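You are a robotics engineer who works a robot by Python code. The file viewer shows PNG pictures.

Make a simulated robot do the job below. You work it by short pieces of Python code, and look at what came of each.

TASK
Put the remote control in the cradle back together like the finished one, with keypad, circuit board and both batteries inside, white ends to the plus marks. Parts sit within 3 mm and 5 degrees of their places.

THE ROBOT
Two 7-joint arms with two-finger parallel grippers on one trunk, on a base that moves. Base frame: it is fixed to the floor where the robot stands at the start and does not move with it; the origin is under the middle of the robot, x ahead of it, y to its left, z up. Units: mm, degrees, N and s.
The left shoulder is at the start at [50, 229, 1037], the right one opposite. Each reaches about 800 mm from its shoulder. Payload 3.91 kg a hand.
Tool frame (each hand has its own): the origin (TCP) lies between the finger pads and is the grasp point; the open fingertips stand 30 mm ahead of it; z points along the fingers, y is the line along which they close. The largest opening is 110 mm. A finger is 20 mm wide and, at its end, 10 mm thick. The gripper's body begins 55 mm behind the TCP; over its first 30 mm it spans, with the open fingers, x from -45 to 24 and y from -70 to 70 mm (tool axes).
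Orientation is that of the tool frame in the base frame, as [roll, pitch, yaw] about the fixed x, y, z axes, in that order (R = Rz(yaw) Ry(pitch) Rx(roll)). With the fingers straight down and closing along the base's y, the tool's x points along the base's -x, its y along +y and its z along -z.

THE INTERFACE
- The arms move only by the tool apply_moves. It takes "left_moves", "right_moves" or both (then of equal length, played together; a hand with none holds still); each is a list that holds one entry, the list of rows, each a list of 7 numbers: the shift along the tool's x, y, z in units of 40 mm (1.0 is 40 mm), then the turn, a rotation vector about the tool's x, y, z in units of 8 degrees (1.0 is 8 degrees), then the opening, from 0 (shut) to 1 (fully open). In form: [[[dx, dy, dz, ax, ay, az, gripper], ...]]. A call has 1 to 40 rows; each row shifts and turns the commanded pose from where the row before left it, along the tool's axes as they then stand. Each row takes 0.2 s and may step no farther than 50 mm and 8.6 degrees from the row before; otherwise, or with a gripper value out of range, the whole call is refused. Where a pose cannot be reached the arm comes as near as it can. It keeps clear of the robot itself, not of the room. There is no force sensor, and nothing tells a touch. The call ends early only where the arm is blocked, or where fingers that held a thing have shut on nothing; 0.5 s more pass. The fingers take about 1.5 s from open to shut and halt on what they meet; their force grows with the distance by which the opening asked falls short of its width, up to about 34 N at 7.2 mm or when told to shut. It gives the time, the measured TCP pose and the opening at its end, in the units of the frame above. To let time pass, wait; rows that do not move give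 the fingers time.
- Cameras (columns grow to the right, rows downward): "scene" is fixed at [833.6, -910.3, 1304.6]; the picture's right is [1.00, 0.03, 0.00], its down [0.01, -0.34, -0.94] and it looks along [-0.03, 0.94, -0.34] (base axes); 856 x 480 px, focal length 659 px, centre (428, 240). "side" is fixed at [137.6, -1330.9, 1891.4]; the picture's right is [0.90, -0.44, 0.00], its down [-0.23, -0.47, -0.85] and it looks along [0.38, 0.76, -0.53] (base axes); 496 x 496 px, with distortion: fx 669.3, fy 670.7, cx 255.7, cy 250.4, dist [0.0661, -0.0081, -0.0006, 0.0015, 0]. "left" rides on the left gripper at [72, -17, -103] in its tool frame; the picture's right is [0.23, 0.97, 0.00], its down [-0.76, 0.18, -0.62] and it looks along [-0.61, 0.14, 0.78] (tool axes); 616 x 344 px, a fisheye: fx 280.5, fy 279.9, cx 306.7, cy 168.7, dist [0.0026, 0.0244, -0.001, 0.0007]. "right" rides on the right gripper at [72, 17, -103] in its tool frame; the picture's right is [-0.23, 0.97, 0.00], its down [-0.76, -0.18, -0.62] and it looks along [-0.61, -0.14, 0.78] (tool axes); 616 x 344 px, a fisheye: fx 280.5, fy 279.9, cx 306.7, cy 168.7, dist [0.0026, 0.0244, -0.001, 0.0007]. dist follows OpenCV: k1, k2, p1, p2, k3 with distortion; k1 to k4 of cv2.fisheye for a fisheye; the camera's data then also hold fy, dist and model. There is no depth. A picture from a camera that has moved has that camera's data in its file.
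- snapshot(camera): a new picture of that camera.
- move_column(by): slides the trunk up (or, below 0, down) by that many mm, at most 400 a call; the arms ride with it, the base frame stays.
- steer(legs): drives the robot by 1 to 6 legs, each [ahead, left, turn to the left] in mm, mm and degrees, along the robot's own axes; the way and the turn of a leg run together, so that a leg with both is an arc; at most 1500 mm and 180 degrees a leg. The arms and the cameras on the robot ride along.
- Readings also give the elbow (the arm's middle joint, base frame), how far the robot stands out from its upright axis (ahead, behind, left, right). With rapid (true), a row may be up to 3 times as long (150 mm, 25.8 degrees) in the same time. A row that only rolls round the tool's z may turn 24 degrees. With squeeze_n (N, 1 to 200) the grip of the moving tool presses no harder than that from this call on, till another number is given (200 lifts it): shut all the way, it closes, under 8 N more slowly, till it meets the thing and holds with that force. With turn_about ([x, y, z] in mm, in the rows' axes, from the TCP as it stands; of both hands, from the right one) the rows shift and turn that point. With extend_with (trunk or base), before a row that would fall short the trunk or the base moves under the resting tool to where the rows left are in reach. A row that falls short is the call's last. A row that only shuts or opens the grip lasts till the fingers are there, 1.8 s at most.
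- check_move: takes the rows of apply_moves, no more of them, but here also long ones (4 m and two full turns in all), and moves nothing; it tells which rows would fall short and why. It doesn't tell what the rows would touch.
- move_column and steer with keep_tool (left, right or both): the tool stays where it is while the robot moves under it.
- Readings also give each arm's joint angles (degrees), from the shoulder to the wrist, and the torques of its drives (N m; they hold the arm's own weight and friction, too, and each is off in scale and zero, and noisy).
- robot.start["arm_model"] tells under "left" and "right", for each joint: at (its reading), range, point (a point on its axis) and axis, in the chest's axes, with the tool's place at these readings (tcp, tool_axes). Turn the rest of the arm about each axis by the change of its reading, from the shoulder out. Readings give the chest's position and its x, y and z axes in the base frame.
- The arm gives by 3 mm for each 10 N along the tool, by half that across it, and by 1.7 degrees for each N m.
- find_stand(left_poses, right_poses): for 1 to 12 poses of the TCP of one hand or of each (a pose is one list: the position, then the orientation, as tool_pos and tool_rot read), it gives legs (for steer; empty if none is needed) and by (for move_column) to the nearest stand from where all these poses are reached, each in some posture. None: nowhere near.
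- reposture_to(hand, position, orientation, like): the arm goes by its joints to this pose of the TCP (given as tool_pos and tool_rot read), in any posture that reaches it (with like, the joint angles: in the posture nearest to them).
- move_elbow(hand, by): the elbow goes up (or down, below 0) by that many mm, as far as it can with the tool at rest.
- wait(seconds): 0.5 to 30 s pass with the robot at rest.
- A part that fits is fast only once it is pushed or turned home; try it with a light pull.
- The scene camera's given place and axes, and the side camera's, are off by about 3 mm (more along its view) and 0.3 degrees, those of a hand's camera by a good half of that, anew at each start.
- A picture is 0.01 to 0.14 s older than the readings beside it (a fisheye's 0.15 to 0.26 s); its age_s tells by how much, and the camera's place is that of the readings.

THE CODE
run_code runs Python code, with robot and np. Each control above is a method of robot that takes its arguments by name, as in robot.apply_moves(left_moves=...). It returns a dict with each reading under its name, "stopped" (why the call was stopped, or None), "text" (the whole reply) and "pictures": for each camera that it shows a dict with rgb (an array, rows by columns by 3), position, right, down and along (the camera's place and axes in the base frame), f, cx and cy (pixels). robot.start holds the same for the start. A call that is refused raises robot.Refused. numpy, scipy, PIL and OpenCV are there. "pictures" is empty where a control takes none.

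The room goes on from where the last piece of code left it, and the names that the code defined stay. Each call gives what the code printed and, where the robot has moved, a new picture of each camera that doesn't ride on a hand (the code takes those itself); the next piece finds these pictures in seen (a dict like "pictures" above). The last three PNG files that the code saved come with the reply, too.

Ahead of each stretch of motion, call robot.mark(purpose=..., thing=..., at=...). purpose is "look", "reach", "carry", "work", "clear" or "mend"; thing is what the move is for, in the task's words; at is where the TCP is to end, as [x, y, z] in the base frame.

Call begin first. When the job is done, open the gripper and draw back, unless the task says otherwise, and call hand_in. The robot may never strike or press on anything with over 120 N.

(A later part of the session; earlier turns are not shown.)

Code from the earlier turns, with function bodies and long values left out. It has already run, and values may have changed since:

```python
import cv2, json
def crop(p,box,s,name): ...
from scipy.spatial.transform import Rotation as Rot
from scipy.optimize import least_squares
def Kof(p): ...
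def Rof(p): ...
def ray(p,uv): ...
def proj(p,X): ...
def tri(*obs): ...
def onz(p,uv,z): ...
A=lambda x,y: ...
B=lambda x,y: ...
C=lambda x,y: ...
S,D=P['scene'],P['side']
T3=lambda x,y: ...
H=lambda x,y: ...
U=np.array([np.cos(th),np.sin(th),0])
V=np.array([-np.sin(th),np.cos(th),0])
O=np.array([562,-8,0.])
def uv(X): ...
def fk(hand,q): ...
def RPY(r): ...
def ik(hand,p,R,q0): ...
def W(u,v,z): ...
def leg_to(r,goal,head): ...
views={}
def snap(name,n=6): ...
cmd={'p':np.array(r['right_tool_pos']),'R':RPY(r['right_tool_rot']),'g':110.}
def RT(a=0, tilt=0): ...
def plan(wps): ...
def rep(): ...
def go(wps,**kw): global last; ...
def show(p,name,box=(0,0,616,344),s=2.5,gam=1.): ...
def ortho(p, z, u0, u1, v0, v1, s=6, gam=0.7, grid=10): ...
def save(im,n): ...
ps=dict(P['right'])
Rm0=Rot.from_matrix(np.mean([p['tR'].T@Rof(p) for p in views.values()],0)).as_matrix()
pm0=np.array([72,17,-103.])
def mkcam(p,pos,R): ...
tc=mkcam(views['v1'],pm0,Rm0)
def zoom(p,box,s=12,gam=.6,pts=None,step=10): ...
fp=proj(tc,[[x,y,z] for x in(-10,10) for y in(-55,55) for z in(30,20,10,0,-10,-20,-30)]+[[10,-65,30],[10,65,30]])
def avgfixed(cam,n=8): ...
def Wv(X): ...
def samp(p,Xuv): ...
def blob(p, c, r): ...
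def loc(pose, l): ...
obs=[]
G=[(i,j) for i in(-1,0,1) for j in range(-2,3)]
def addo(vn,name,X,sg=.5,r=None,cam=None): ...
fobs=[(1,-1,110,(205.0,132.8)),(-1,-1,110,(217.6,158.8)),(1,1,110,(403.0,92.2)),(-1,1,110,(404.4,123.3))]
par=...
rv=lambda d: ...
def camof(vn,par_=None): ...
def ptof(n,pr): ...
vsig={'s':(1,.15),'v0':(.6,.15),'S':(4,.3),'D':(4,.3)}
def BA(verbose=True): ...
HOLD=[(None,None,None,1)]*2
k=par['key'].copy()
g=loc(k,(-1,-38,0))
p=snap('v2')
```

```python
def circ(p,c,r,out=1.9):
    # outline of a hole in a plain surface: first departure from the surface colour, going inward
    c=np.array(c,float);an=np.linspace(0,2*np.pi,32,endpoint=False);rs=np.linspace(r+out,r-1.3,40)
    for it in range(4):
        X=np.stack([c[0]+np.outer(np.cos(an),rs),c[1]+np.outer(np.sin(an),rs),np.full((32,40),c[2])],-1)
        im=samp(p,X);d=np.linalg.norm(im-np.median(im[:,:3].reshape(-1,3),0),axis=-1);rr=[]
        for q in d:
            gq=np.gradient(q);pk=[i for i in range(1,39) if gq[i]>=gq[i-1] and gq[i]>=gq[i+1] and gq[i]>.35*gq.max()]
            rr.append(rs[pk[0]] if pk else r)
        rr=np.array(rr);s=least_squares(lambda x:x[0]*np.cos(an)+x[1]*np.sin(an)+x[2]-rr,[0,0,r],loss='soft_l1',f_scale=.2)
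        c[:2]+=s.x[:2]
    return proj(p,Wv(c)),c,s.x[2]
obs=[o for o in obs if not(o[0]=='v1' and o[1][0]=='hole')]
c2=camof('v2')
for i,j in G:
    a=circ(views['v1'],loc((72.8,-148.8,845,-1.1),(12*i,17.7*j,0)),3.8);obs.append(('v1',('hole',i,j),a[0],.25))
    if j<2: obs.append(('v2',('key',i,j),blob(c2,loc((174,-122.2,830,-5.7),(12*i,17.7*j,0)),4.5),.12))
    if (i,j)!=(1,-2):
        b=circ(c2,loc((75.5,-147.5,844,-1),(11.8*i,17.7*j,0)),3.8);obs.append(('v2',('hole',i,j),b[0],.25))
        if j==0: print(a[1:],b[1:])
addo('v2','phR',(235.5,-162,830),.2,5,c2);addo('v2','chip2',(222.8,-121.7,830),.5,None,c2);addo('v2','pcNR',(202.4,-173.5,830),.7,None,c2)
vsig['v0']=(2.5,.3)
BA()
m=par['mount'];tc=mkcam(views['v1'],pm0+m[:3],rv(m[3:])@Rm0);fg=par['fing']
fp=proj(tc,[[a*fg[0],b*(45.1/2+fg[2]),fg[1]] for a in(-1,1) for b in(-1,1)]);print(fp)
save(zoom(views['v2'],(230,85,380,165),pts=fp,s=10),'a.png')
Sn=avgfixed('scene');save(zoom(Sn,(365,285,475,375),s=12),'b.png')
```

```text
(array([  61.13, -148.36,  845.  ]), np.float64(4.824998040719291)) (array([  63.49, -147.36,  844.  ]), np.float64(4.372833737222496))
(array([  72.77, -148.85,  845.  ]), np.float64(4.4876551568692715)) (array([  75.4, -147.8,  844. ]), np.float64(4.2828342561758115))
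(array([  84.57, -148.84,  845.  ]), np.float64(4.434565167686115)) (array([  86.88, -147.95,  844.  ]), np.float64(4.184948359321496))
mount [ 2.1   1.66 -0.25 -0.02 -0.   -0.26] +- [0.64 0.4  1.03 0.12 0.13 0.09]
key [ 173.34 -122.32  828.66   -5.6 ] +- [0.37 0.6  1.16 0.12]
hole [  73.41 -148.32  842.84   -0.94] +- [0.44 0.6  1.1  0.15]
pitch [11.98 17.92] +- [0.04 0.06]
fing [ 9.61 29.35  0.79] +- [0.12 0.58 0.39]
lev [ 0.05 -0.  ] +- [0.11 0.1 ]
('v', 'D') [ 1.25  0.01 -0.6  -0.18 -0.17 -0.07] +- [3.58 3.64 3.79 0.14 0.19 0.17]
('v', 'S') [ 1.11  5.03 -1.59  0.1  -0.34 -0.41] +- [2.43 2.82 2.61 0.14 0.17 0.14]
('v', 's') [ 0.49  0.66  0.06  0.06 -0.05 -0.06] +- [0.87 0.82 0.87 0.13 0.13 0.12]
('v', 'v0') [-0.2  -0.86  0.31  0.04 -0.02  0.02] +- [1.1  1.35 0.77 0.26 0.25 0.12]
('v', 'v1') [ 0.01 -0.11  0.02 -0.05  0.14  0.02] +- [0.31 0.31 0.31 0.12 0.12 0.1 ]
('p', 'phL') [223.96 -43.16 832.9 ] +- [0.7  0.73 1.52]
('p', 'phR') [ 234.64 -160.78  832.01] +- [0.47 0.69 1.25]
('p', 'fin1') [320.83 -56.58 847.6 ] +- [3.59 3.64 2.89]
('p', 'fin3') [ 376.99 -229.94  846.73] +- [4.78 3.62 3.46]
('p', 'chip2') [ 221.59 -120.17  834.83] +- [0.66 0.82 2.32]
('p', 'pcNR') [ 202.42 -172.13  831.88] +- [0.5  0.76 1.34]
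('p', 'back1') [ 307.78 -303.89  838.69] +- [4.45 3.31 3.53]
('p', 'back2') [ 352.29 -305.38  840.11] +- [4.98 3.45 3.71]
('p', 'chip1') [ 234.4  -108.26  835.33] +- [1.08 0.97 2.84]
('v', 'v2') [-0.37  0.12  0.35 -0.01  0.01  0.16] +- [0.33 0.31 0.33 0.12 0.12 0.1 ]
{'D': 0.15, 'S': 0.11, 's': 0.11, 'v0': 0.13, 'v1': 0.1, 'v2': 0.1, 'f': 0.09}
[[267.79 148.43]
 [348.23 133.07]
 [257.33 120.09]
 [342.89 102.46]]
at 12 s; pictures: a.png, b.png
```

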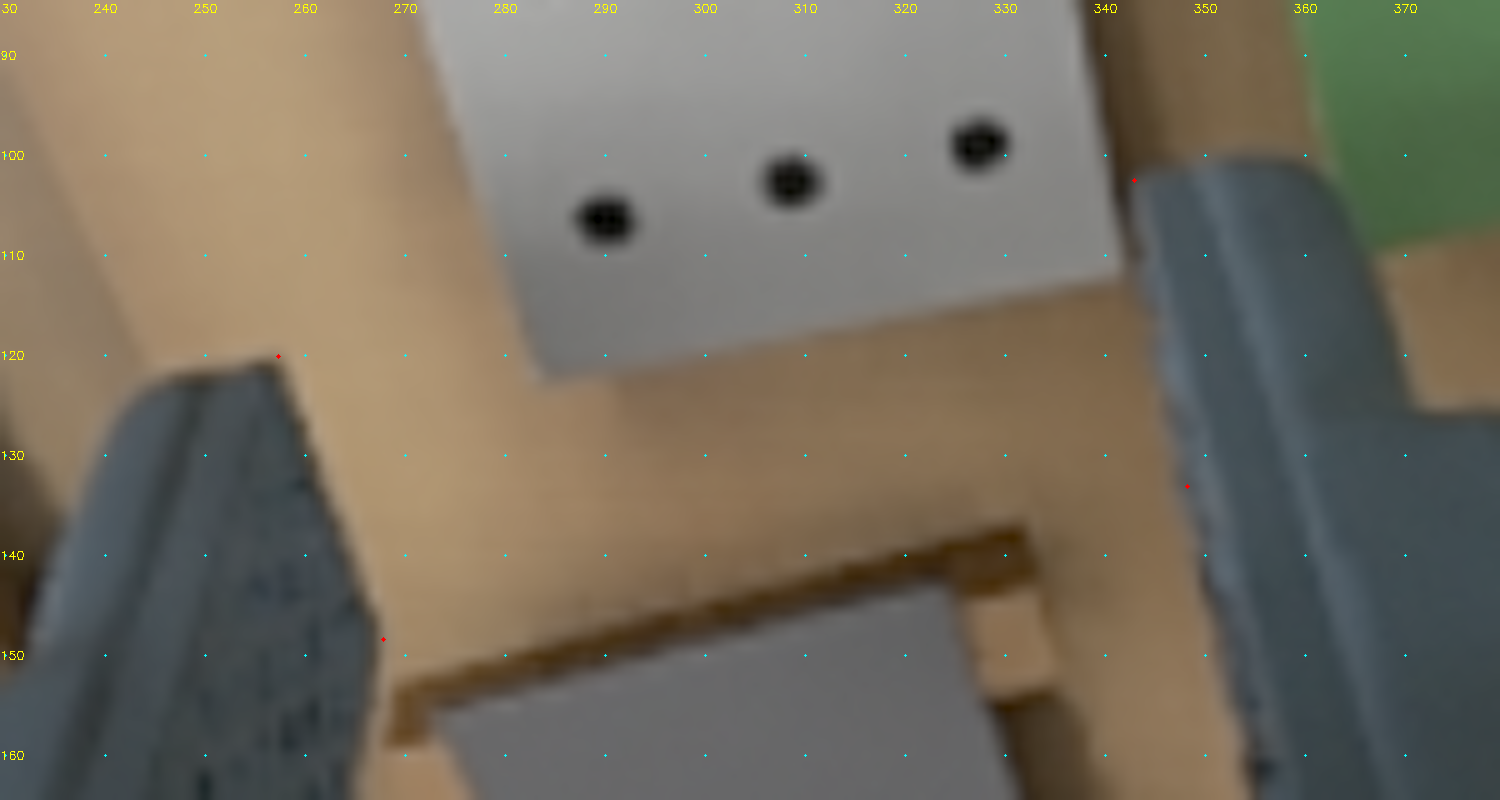

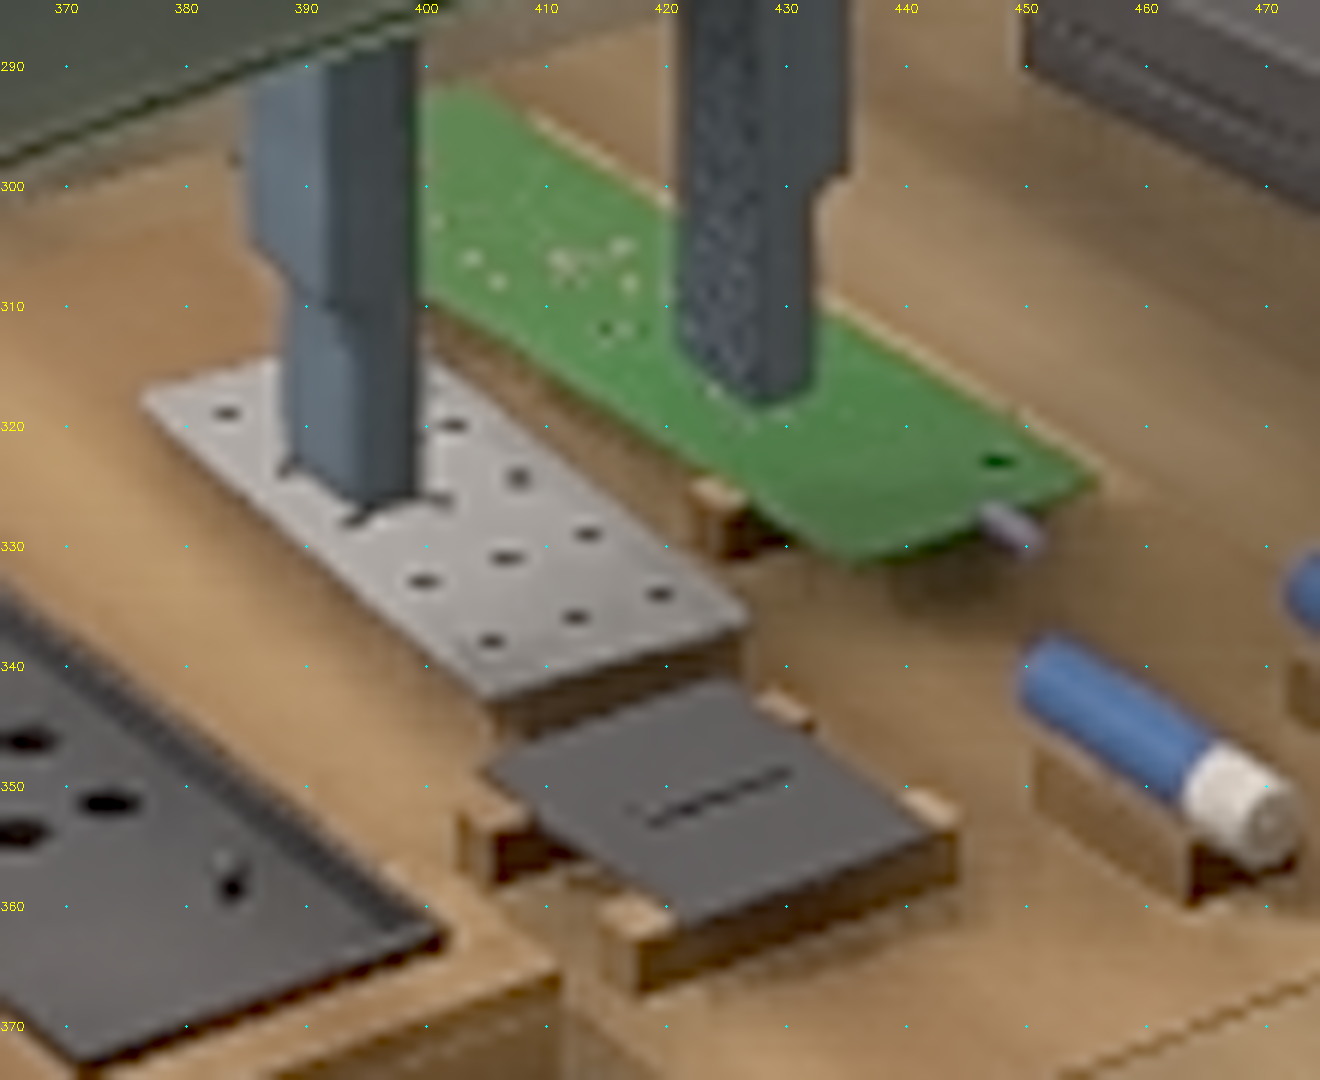

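```python
fobs+=[(1,-1,45.1,(257.3,120.2)),(-1,-1,45.1,(267.6,148.2)),(1,1,45.1,(343.2,101.9))]
BA(False);print(par['mount'],par['key'],par['hole'],par['fing'],par['pitch'])
Sc=mkcam(Sn,camof('S')['position'],Rof(camof('S')))
fg=par['fing'];print(proj(Sc,[cmd['p']+cmd['R']@np.array([a*fg[0],b*(22.5+fg[2]),fg[1]]) for a in(-1,1) for b in(-1,1)]))
save(np.hstack([ortho(camof(v),848.5,40,110,-105,-50,s=9,grid=5) for v in('v1','v2','S')]),'a.png')
save(np.hstack([ortho(camof(v),848.5,40,110,-250,-195,s=9,grid=5) for v in('v1','s','S')]),'b.png')
save(np.hstack([ortho(camof(v),828.5,145,215,-185,-130,s=9,grid=5) for v in('v1','v2','S')]),'c.png')
```

```text
[ 1.82  1.8   0.6   0.03  0.02 -0.22] [ 173.39 -123.    826.47   -5.68] [  72.94 -148.97  840.94   -1.01] [ 9.59 29.95  0.76] [12.05 18.02]
[[400.11 325.69]
 [427.41 318.26]
 [393.86 320.5 ]
 [420.87 313.3 ]]
at 12 s; pictures: a.png, b.png, c.png
```

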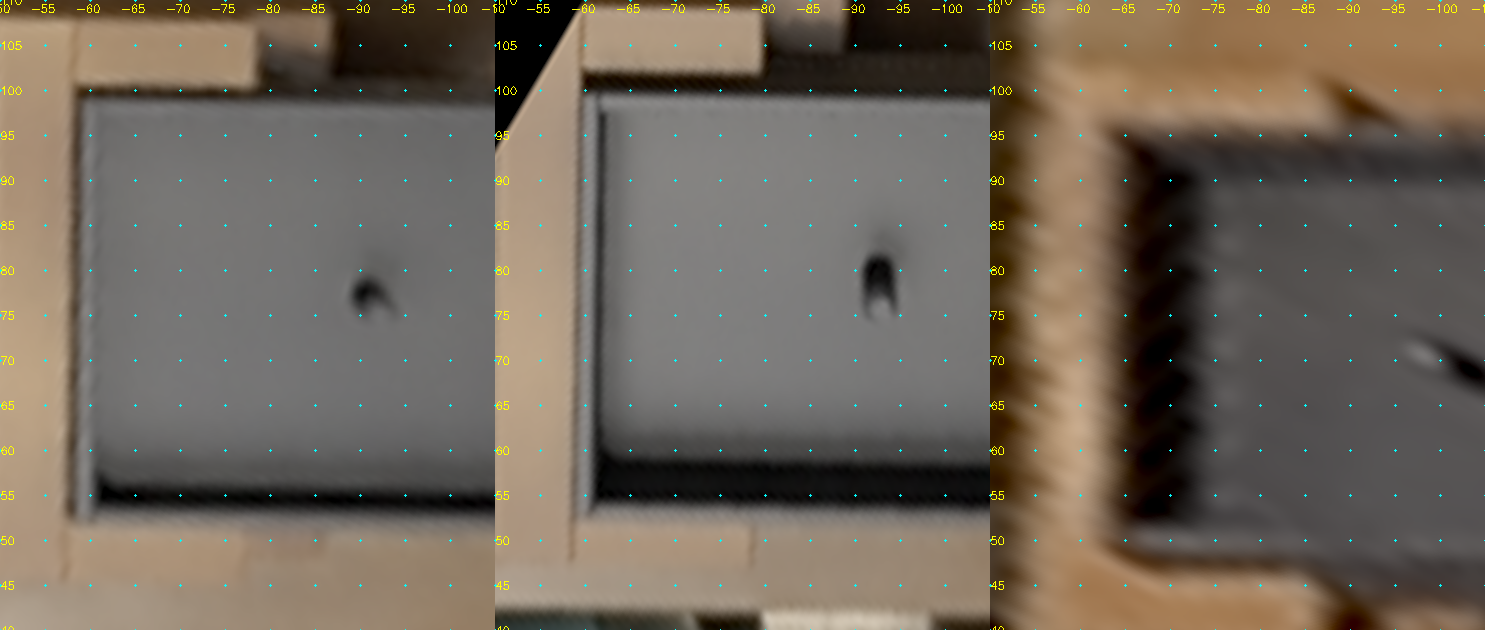

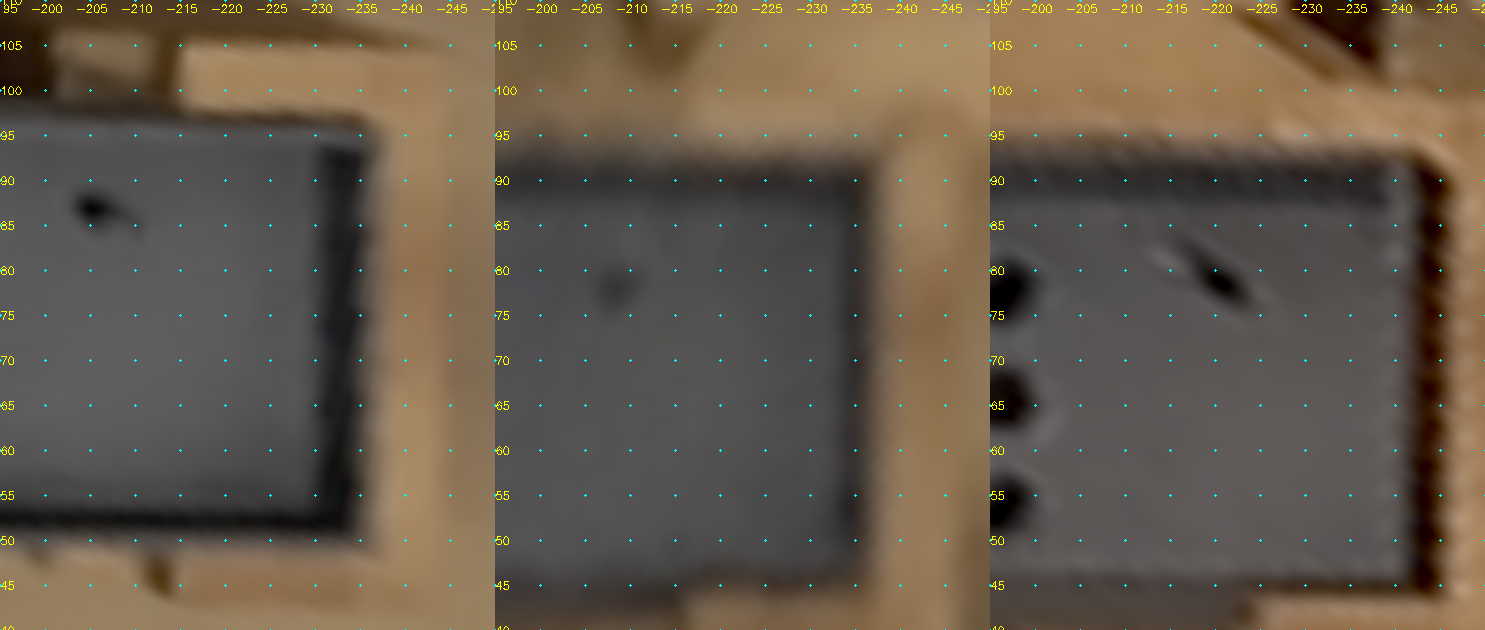

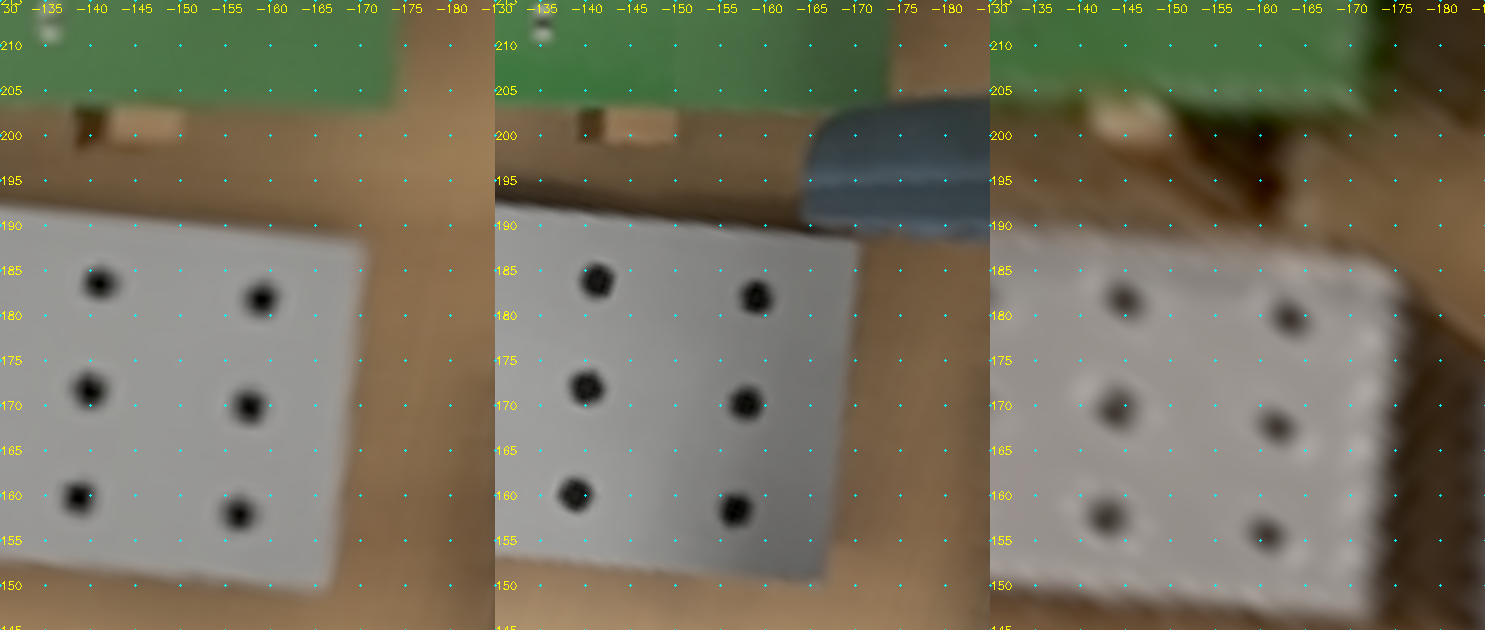

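```python
k=par['key'].copy();g=loc(k,(-.7,-38,0))
go([(W(g[0],g[1],868),RT(k[3]),41,9),(W(g[0],g[1],854.5),None,None,5)]+HOLD)
p=snap('v3');c3=camof('v3')
for i,j in G:
    if j<1: obs.append(('v3',('key',i,j),blob(c3,loc(k,(12*i,18*j,0)),4.5),.12))
BA(False);print(par['mount'],par['key'],par['hole'],par['fing'],par['pitch'],par[('v','v3')])
save(zoom(p,(230,75,400,175),s=9),'a.png')
Sn=avgfixed('scene');save(zoom(Sn,(365,295,475,375),s=12),'b.png')
```

```text
t 13.2 stop None uvz [ 168.19 -160.59  855.1 ] cmd [ 168.93 -160.75  854.5 ] rot err uvz [-0.1   0.01  0.18] w 41.1
  q [108.5, 50.9, -114.0, 96.0, -79.4, 79.7, -12.9] tau [12.12, -0.85, 4.67, -0.58, 0.06, -0.09, -0.06] chest [354.6, -377.3, 1037.7] elbow [  56. -435. 1097.]
[ 2.05  1.7   0.74  0.02 -0.07 -0.26] [ 173.78 -122.8   826.44   -5.77] [  73.27 -148.62  840.89   -1.05] [ 9.6  29.96  0.75] [12.11 18.01] [-0.3  -0.65 -0.08 -1.18 -0.12  3.07]
at 13 s; pictures: scene, side, a.png, b.png
```

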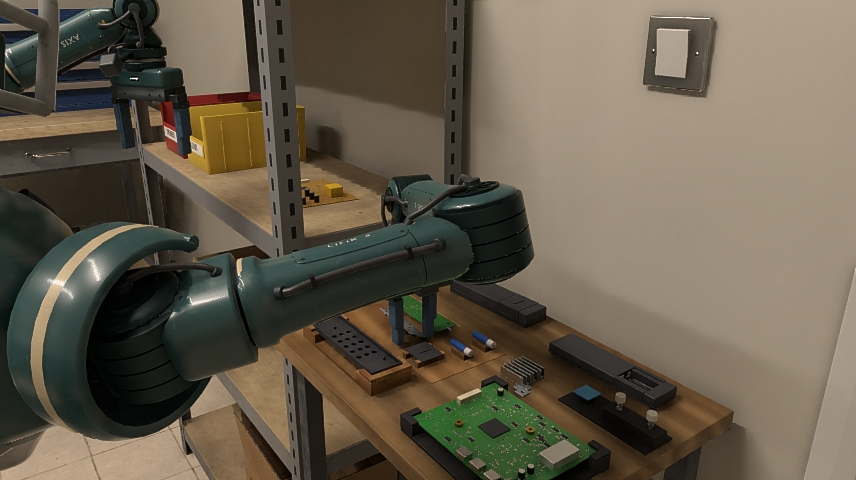

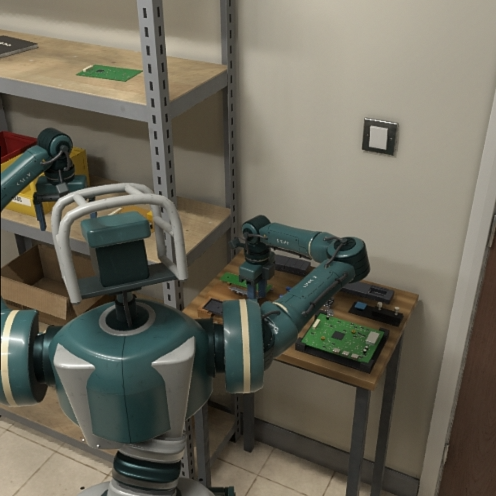

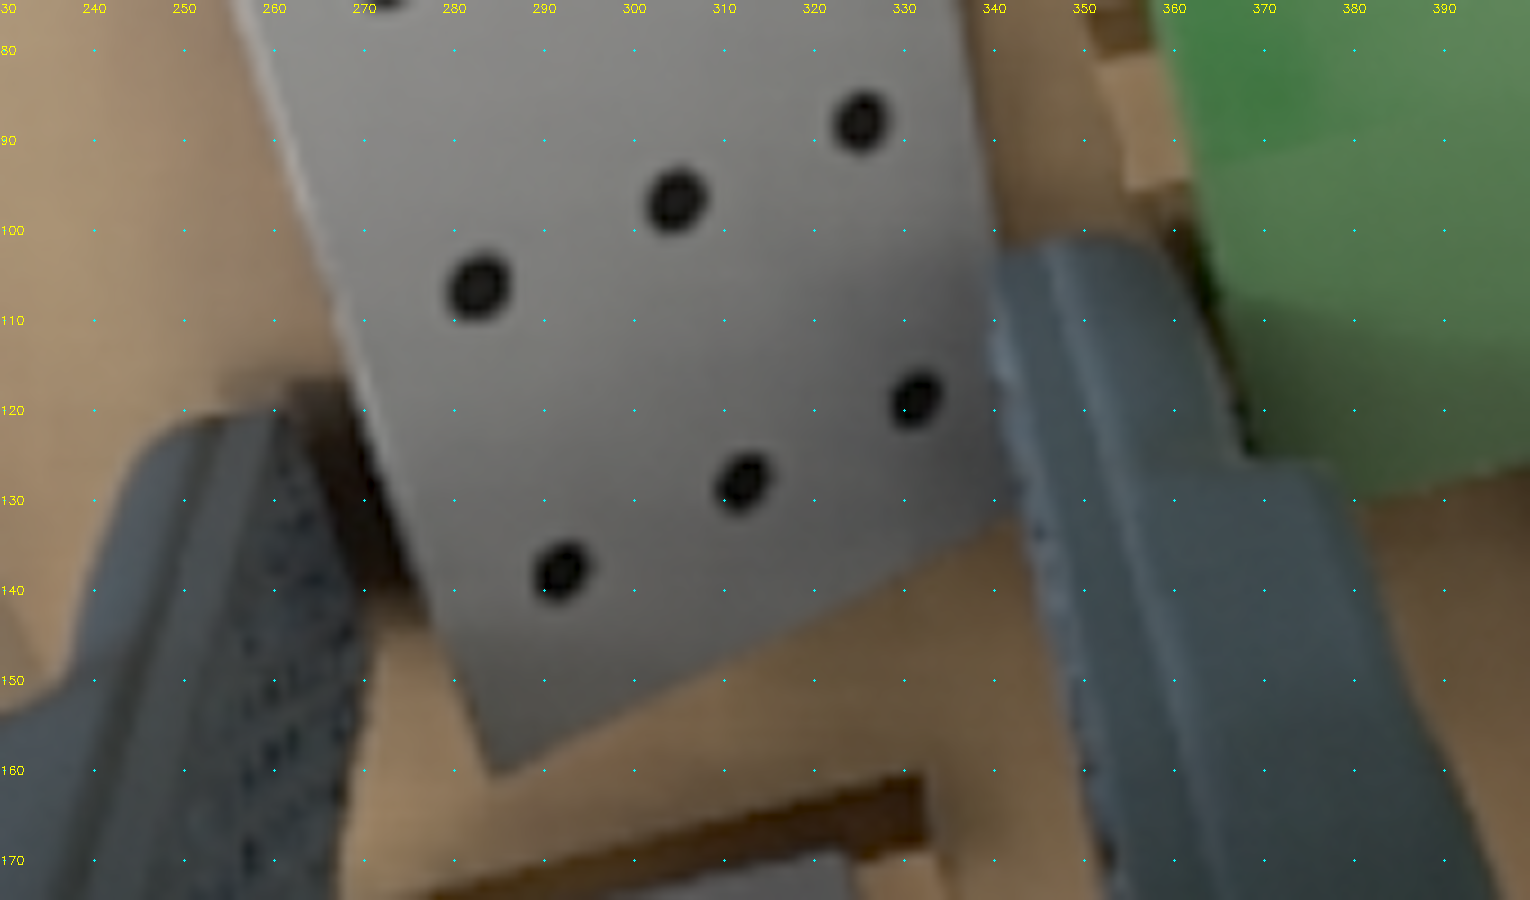

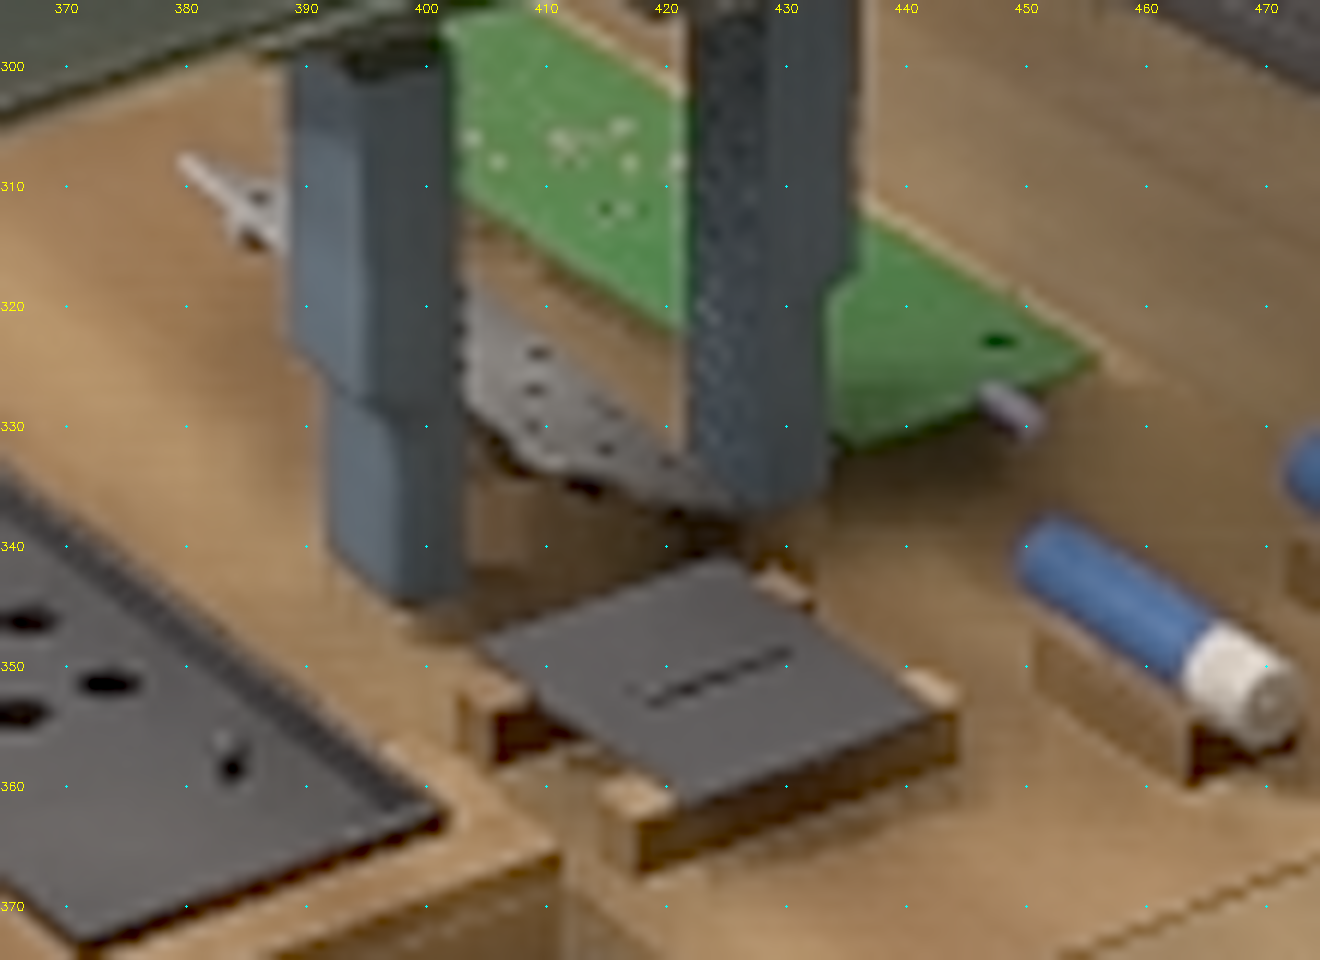

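```python
obs=[o for o in obs if o[0]!='v3'];par.pop(('v','v3'));BA(False)
def toolcam(p):
    m=par['mount'];return mkcam(p,pm0+m[:3],rv(m[3:])@Rm0)
def pblob(p,c,r):
    c=np.array(c,float);g=np.linspace(-r*1.15,r*1.15,47);du,dv=np.meshgrid(g,g);rr=np.hypot(du,dv)
    for it in range(8):
        im=cv2.remap(p['img'],(c[0]+du).astype(np.float32),(c[1]+dv).astype(np.float32),cv2.INTER_CUBIC)
        bg=np.median(im[(rr>r*.95)&(rr<r*1.15)],0);w=np.linalg.norm(im-bg,axis=-1)*(rr<r)
        t=np.percentile(w[rr<r],90);w=np.clip((w/t-.25)/.4,0,1)
        c[0]+=(w*du).sum()/w.sum();c[1]+=(w*dv).sum()/w.sum()
    return c
def pnp(c,L,px,x0):
    s=least_squares(lambda x:(proj(c,np.array(L)@rv(x[3:]).T+x[:3])-px).ravel(),x0);return s.x,np.sqrt((s.fun**2).mean())
p=views['v3'];L=[(0,-12,0),(0,0,0),(0,12,0),(18,-12,0),(18,0,0),(18,12,0)]
px=np.array([pblob(p,c,7) for c in[(292,138),(312,128),(331,119),(283,106),(305,97),(325,88)]])
x,e=pnp(toolcam(p),L,px,[2,2,25,20,0,0]);print(x,e,'edge',np.array([(-11,19,0),(8,19,0)])@rv(x[3:]).T+x[:3])
print('pcb hole seen',uv(onz(camof('v3'),pblob(p,proj(camof('v3'),Wv(par[('p','phR')])),8),par[('p','phR')][2])),par[('p','phR')])
robot.mark(purpose='mend',thing='keypad',at=list(cmd['p']+[0,0,6]))
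go([(cmd['p']+[0,0,6],None,None,2)]+HOLD)
p=snap('v3');c3=camof('v3')
def keypose(p,x0,js):
    L=np.array([(18*j,12*i,0) for i,j in G if j in js],float);c=toolcam(p)
    for it in range(2):
        px=np.array([pblob(p,u,8) for u in proj(c,L@rv(x0[3:]).T+x0[:3])]);x0,e=pnp(c,L,px,x0)
    return x0,e
print(keypose(p,np.array([38,.7,34,0,0,0.]),(-2,-1,0)))
save(zoom(p,(230,75,400,175),s=9),'a.png')
```

```text
[ 2.32  5.31 21.86 29.86  0.33  0.66] 0.028101018930960436 edge [[-8.85 21.65 31.35]
 [10.14 21.88 31.3 ]]
pcb hole seen [ 235.47 -161.62  829.68] [ 235.04 -161.83  829.68]
t 14.4 stop None uvz [ 167.26 -160.63  861.2 ] cmd [ 168.93 -160.75  860.5 ] rot err uvz [-0.1   0.01  0.18] w 41.1
  q [109.0, 51.0, -113.6, 95.9, -78.9, 80.5, -13.0] tau [12.26, -1.33, 3.78, -1.53, -0.09, -0.05, -0.05] chest [354.6, -377.3, 1037.7] elbow [  57. -436. 1100.]
(array([38.67,  0.93, 32.2 , -3.33,  2.84,  1.11]), np.float64(0.5191549514512591))
at 14 s; pictures: scene, side, a.png
```

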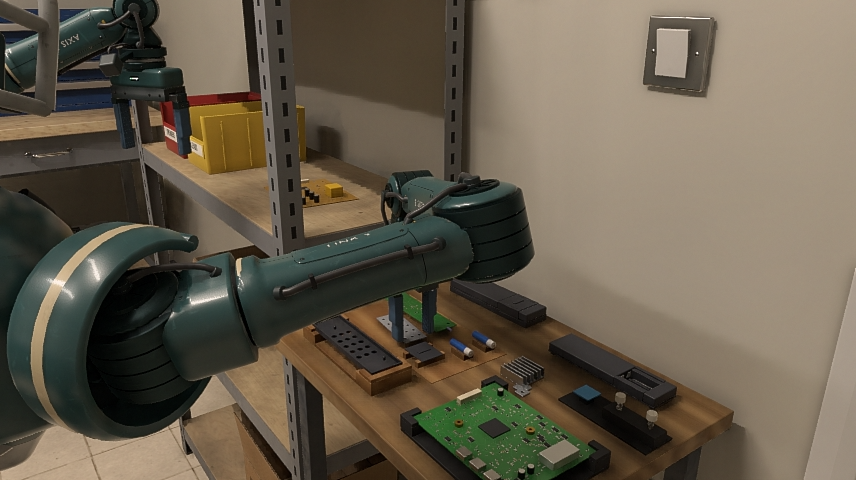

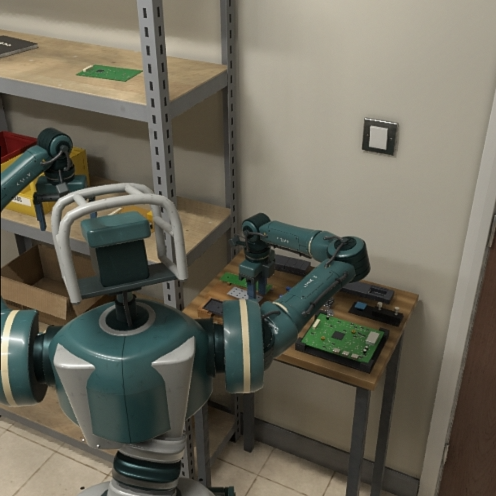

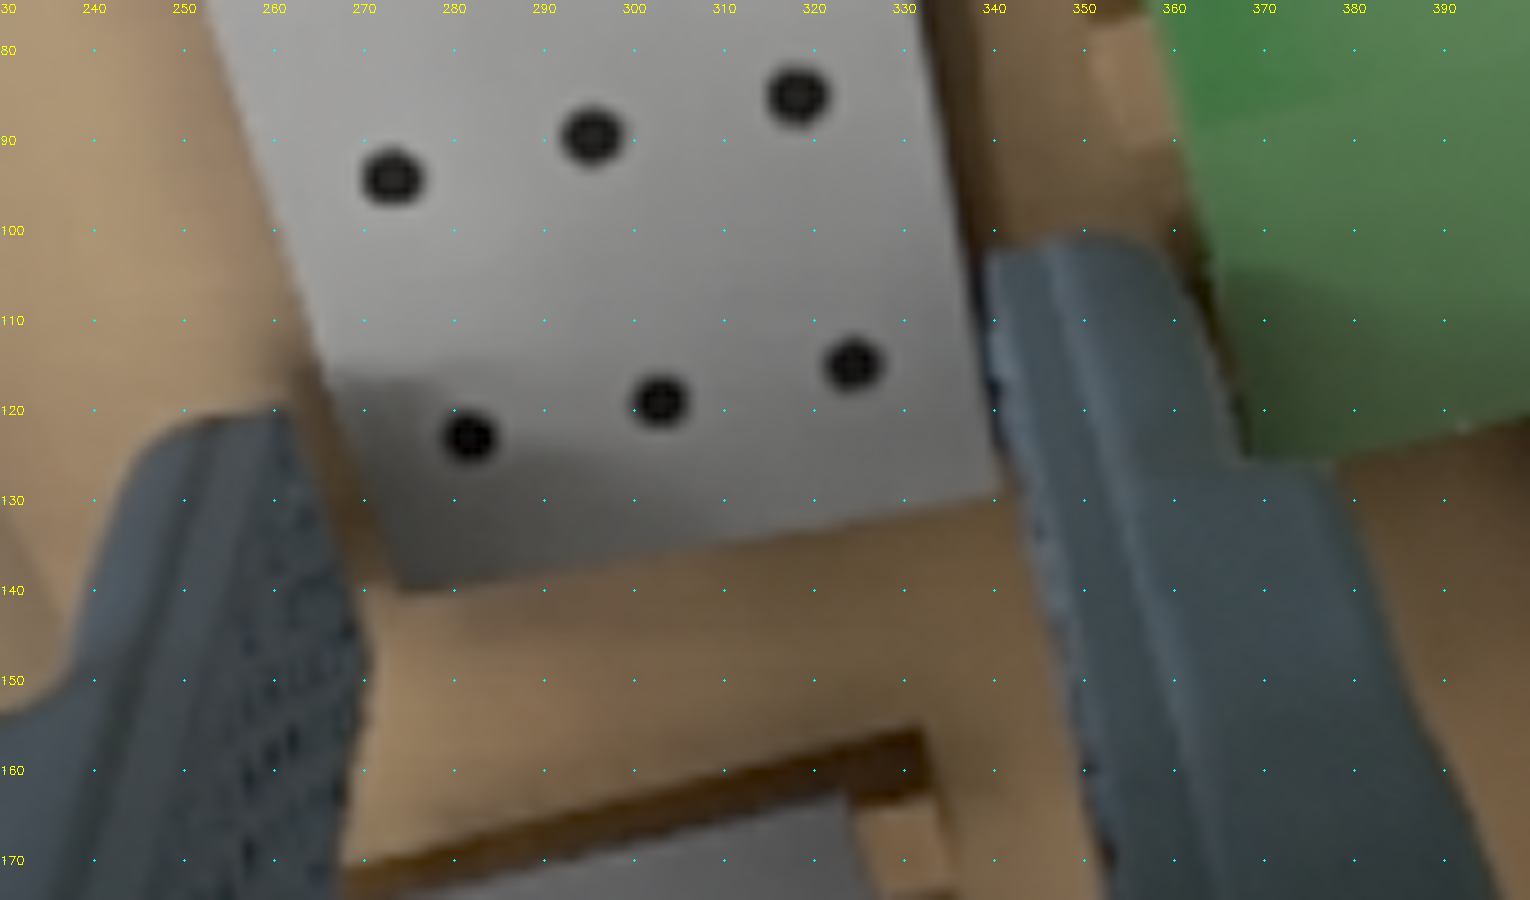

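```python
def keypose(p,x0,js,flat=False):
    c=toolcam(p);L=np.array([(18*j,12*i,0) for i,j in G if j in js],float)
    L=L[proj(c,L@rv(x0[3:]).T+x0[:3])[:,1]>11]
    for it in range(2):
        R=rv(x0[3:]);px=[]
        for l in L:
            u=proj(c,R@l+x0[:3]);px.append(pblob(p,u,np.linalg.norm(proj(c,R@(l+[0,4.2,0])+x0[:3])-u)))
        x0,e=pnp(c,L,np.array(px),x0)
    return x0,e
print(keypose(p,np.array([38,.7,34,0,0,0.]),(-2,-1,0,1)))
def tortho(p,z,x0,x1,y0,y1,s=12,gam=.7,grid=5):
    # plane z of the tool frame; picture right = -x, up = +y
    xs=x1-(np.arange(int((x1-x0)*s))+.5)/s;ys=y1-(np.arange(int((y1-y0)*s))+.5)/s
    xx,yy=np.meshgrid(xs,ys);m=proj(toolcam(p),np.stack([xx,yy,0*xx+z],-1).reshape(-1,3)).reshape(xx.shape+(2,)).astype(np.float32)
    im=cv2.remap(p['img'],m[...,0],m[...,1],cv2.INTER_CUBIC);im=(255*(np.clip(im,0,255)/255)**gam).astype(np.uint8)
    for v in range(int(np.ceil(x0/grid))*grid,int(x1)+1,grid):
        x=int((x1-v)*s);cv2.putText(im,str(v),(x-10,12),0,.36,(255,255,0),1)
        for u in range(int(np.ceil(y0/grid))*grid,int(y1)+1,grid): cv2.circle(im,(x,int((y1-u)*s)),1,(0,255,255),-1)
    for u in range(int(np.ceil(y0/grid))*grid,int(y1)+1,grid): cv2.putText(im,str(u),(0,int((y1-u)*s)+4),0,.36,(255,255,0),1)
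    return im
save(tortho(p,30,-25,65,-36,40,s=15),'a.png');save(tortho(p,34,-25,65,-36,40,s=15),'b.png')
```

```text
(array([38.43,  0.86, 33.15, -3.02,  1.79,  0.89]), np.float64(0.38163572270147994))
at 14 s; pictures: a.png, b.png
```

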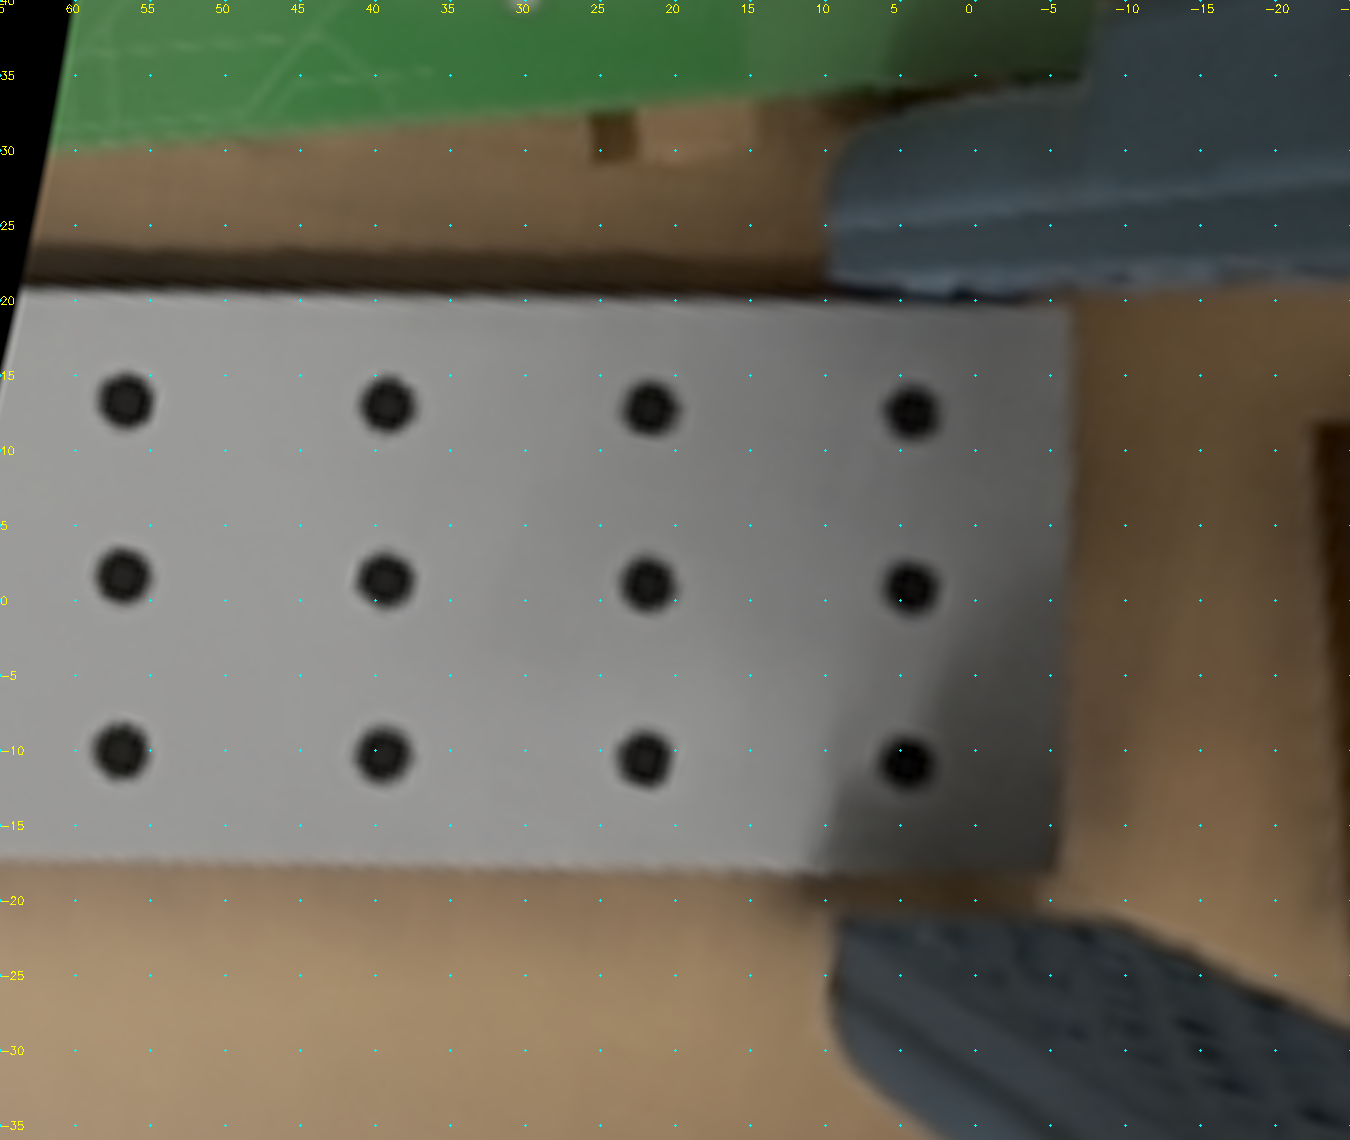

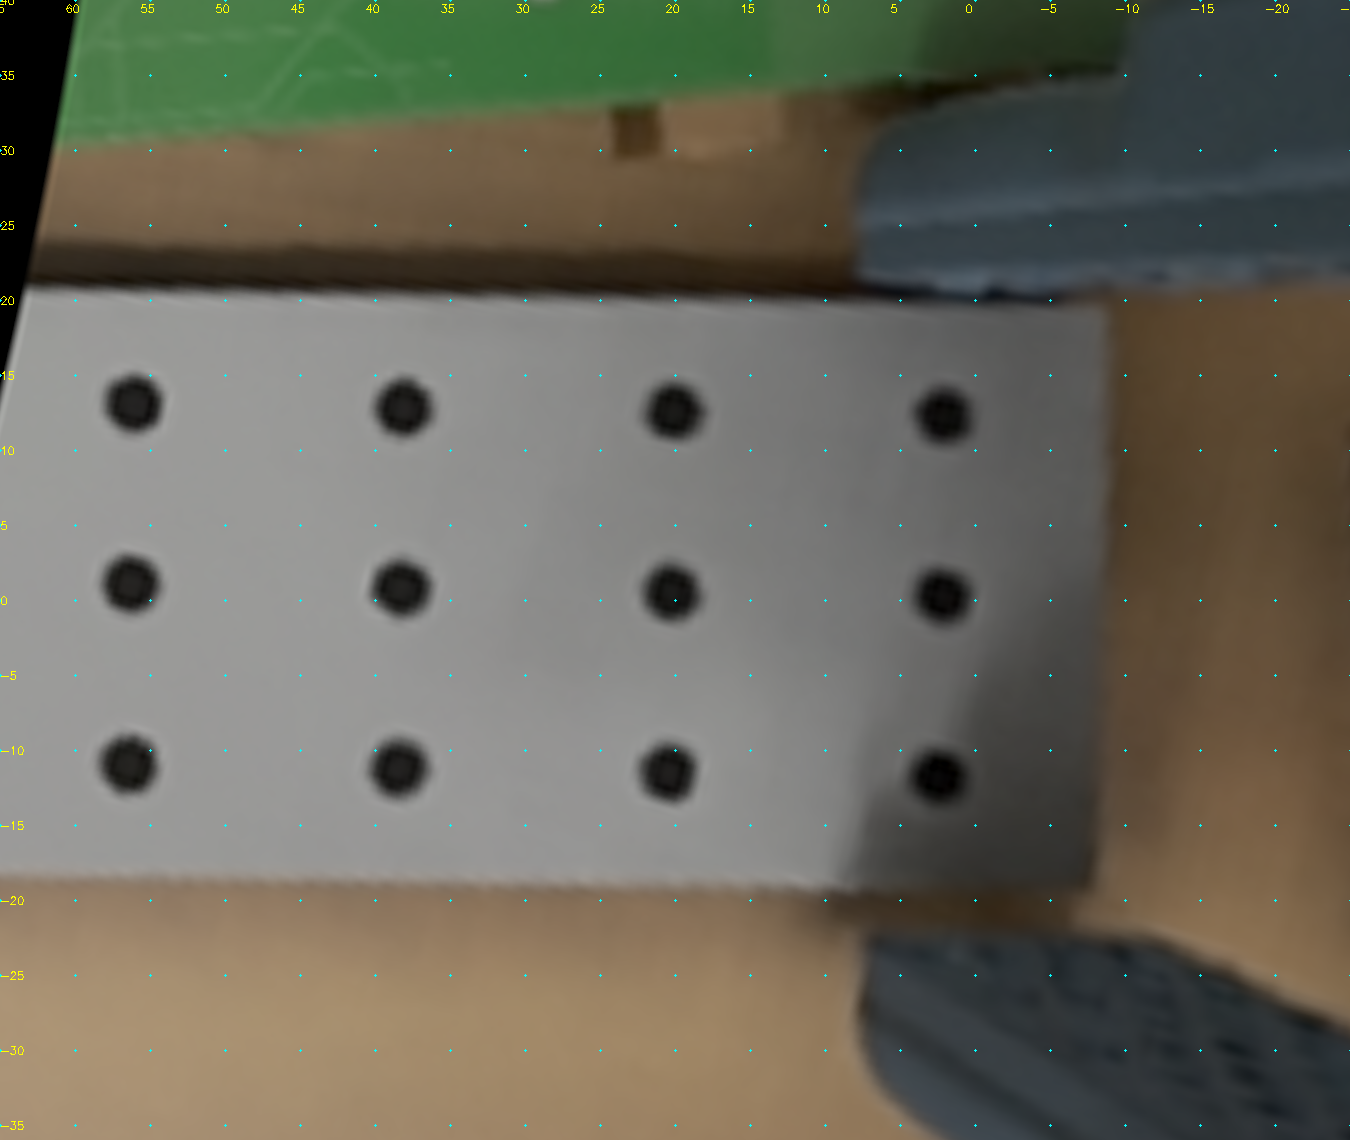

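```python
def pblob(p,c,r):
    # centroid of a dark spot
    c=np.array(c,float);g=np.linspace(-r*1.15,r*1.15,47);du,dv=np.meshgrid(g,g);rr=np.hypot(du,dv)
    for it in range(8):
        im=cv2.remap(p['img'],(c[0]+du).astype(np.float32),(c[1]+dv).astype(np.float32),cv2.INTER_CUBIC)[...,1]
        bg=np.percentile(im[(rr>r*.95)&(rr<r*1.15)],15);w=(bg-im)*(rr<r)
        t=np.percentile(w[rr<r],93);w=np.clip((w/t-.25)/.4,0,1)
        c[0]+=(w*du).sum()/w.sum();c[1]+=(w*dv).sum()/w.sum()
    return c
print(keypose(views['v3'],np.array([38,.7,34,0,0,0.]),(-2,-1,0,1)))
gp=cmd['p']+cmd['R']@np.array([0,.3,6])
robot.mark(purpose='reach',thing='keypad',at=list(gp))
go([(cmd['p']+cmd['R']@np.array([0,.3,.5]),RT(k[3]-.8),44.2,1),(cmd['p']+cmd['R']@np.array([0,.3,1.5]),None,None,.5),(gp,None,None,1.5)]+HOLD)
p=snap('v4');x,e=keypose(p,np.array([38,.4,28,0,0,0.]),(-2,-1,0,1));print(x,e)
if e<.3 and abs(x[3])<3:
    go([(None,None,0,1)]+HOLD,squeeze_n=10)
    p=snap('v5');x,e=keypose(p,x,(-2,-1,0,1));print(x,e)
save(tortho(p,28,-25,65,-36,40,s=12),'a.png')
Sn=avgfixed('scene');save(zoom(Sn,(365,295,475,375),s=10),'b.png')
```

```text
(array([38.27,  0.79, 33.84,  0.26, -0.09,  0.88]), np.float64(0.04442967537983921))
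t 16.1 stop None uvz [ 167.45 -159.25  854.4 ] cmd [ 169.23 -160.78  854.5 ] rot err uvz [-0.2   0.02 -0.02] w 44.0
  q [108.3, 50.9, -113.8, 96.0, -79.5, 79.7, -11.8] tau [11.75, -1.67, 3.91, -0.23, -0.08, -0.08, -0.04] chest [354.6, -377.3, 1037.7] elbow [  55. -433. 1098.]
[38.34 -0.28 28.17  0.42 -0.13 -0.17] 0.06312288789950007
t 17.3 stop None uvz [ 167.9  -159.98  854.8 ] cmd [ 169.23 -160.78  854.5 ] rot err uvz [-0.2   0.02 -0.02] w 38.3
  q [108.3, 51.0, -113.8, 95.9, -79.5, 79.8, -12.0] tau [11.28, -1.59, 4.17, -0.8, -0.01, -0.1, -0.06] chest [354.6, -377.3, 1037.7] elbow [  54. -434. 1097.]
[38.74 -0.25 27.55  0.07 -0.27 -0.43] 0.06063737774630226
at 17 s; pictures: scene, side, a.png, b.png
```

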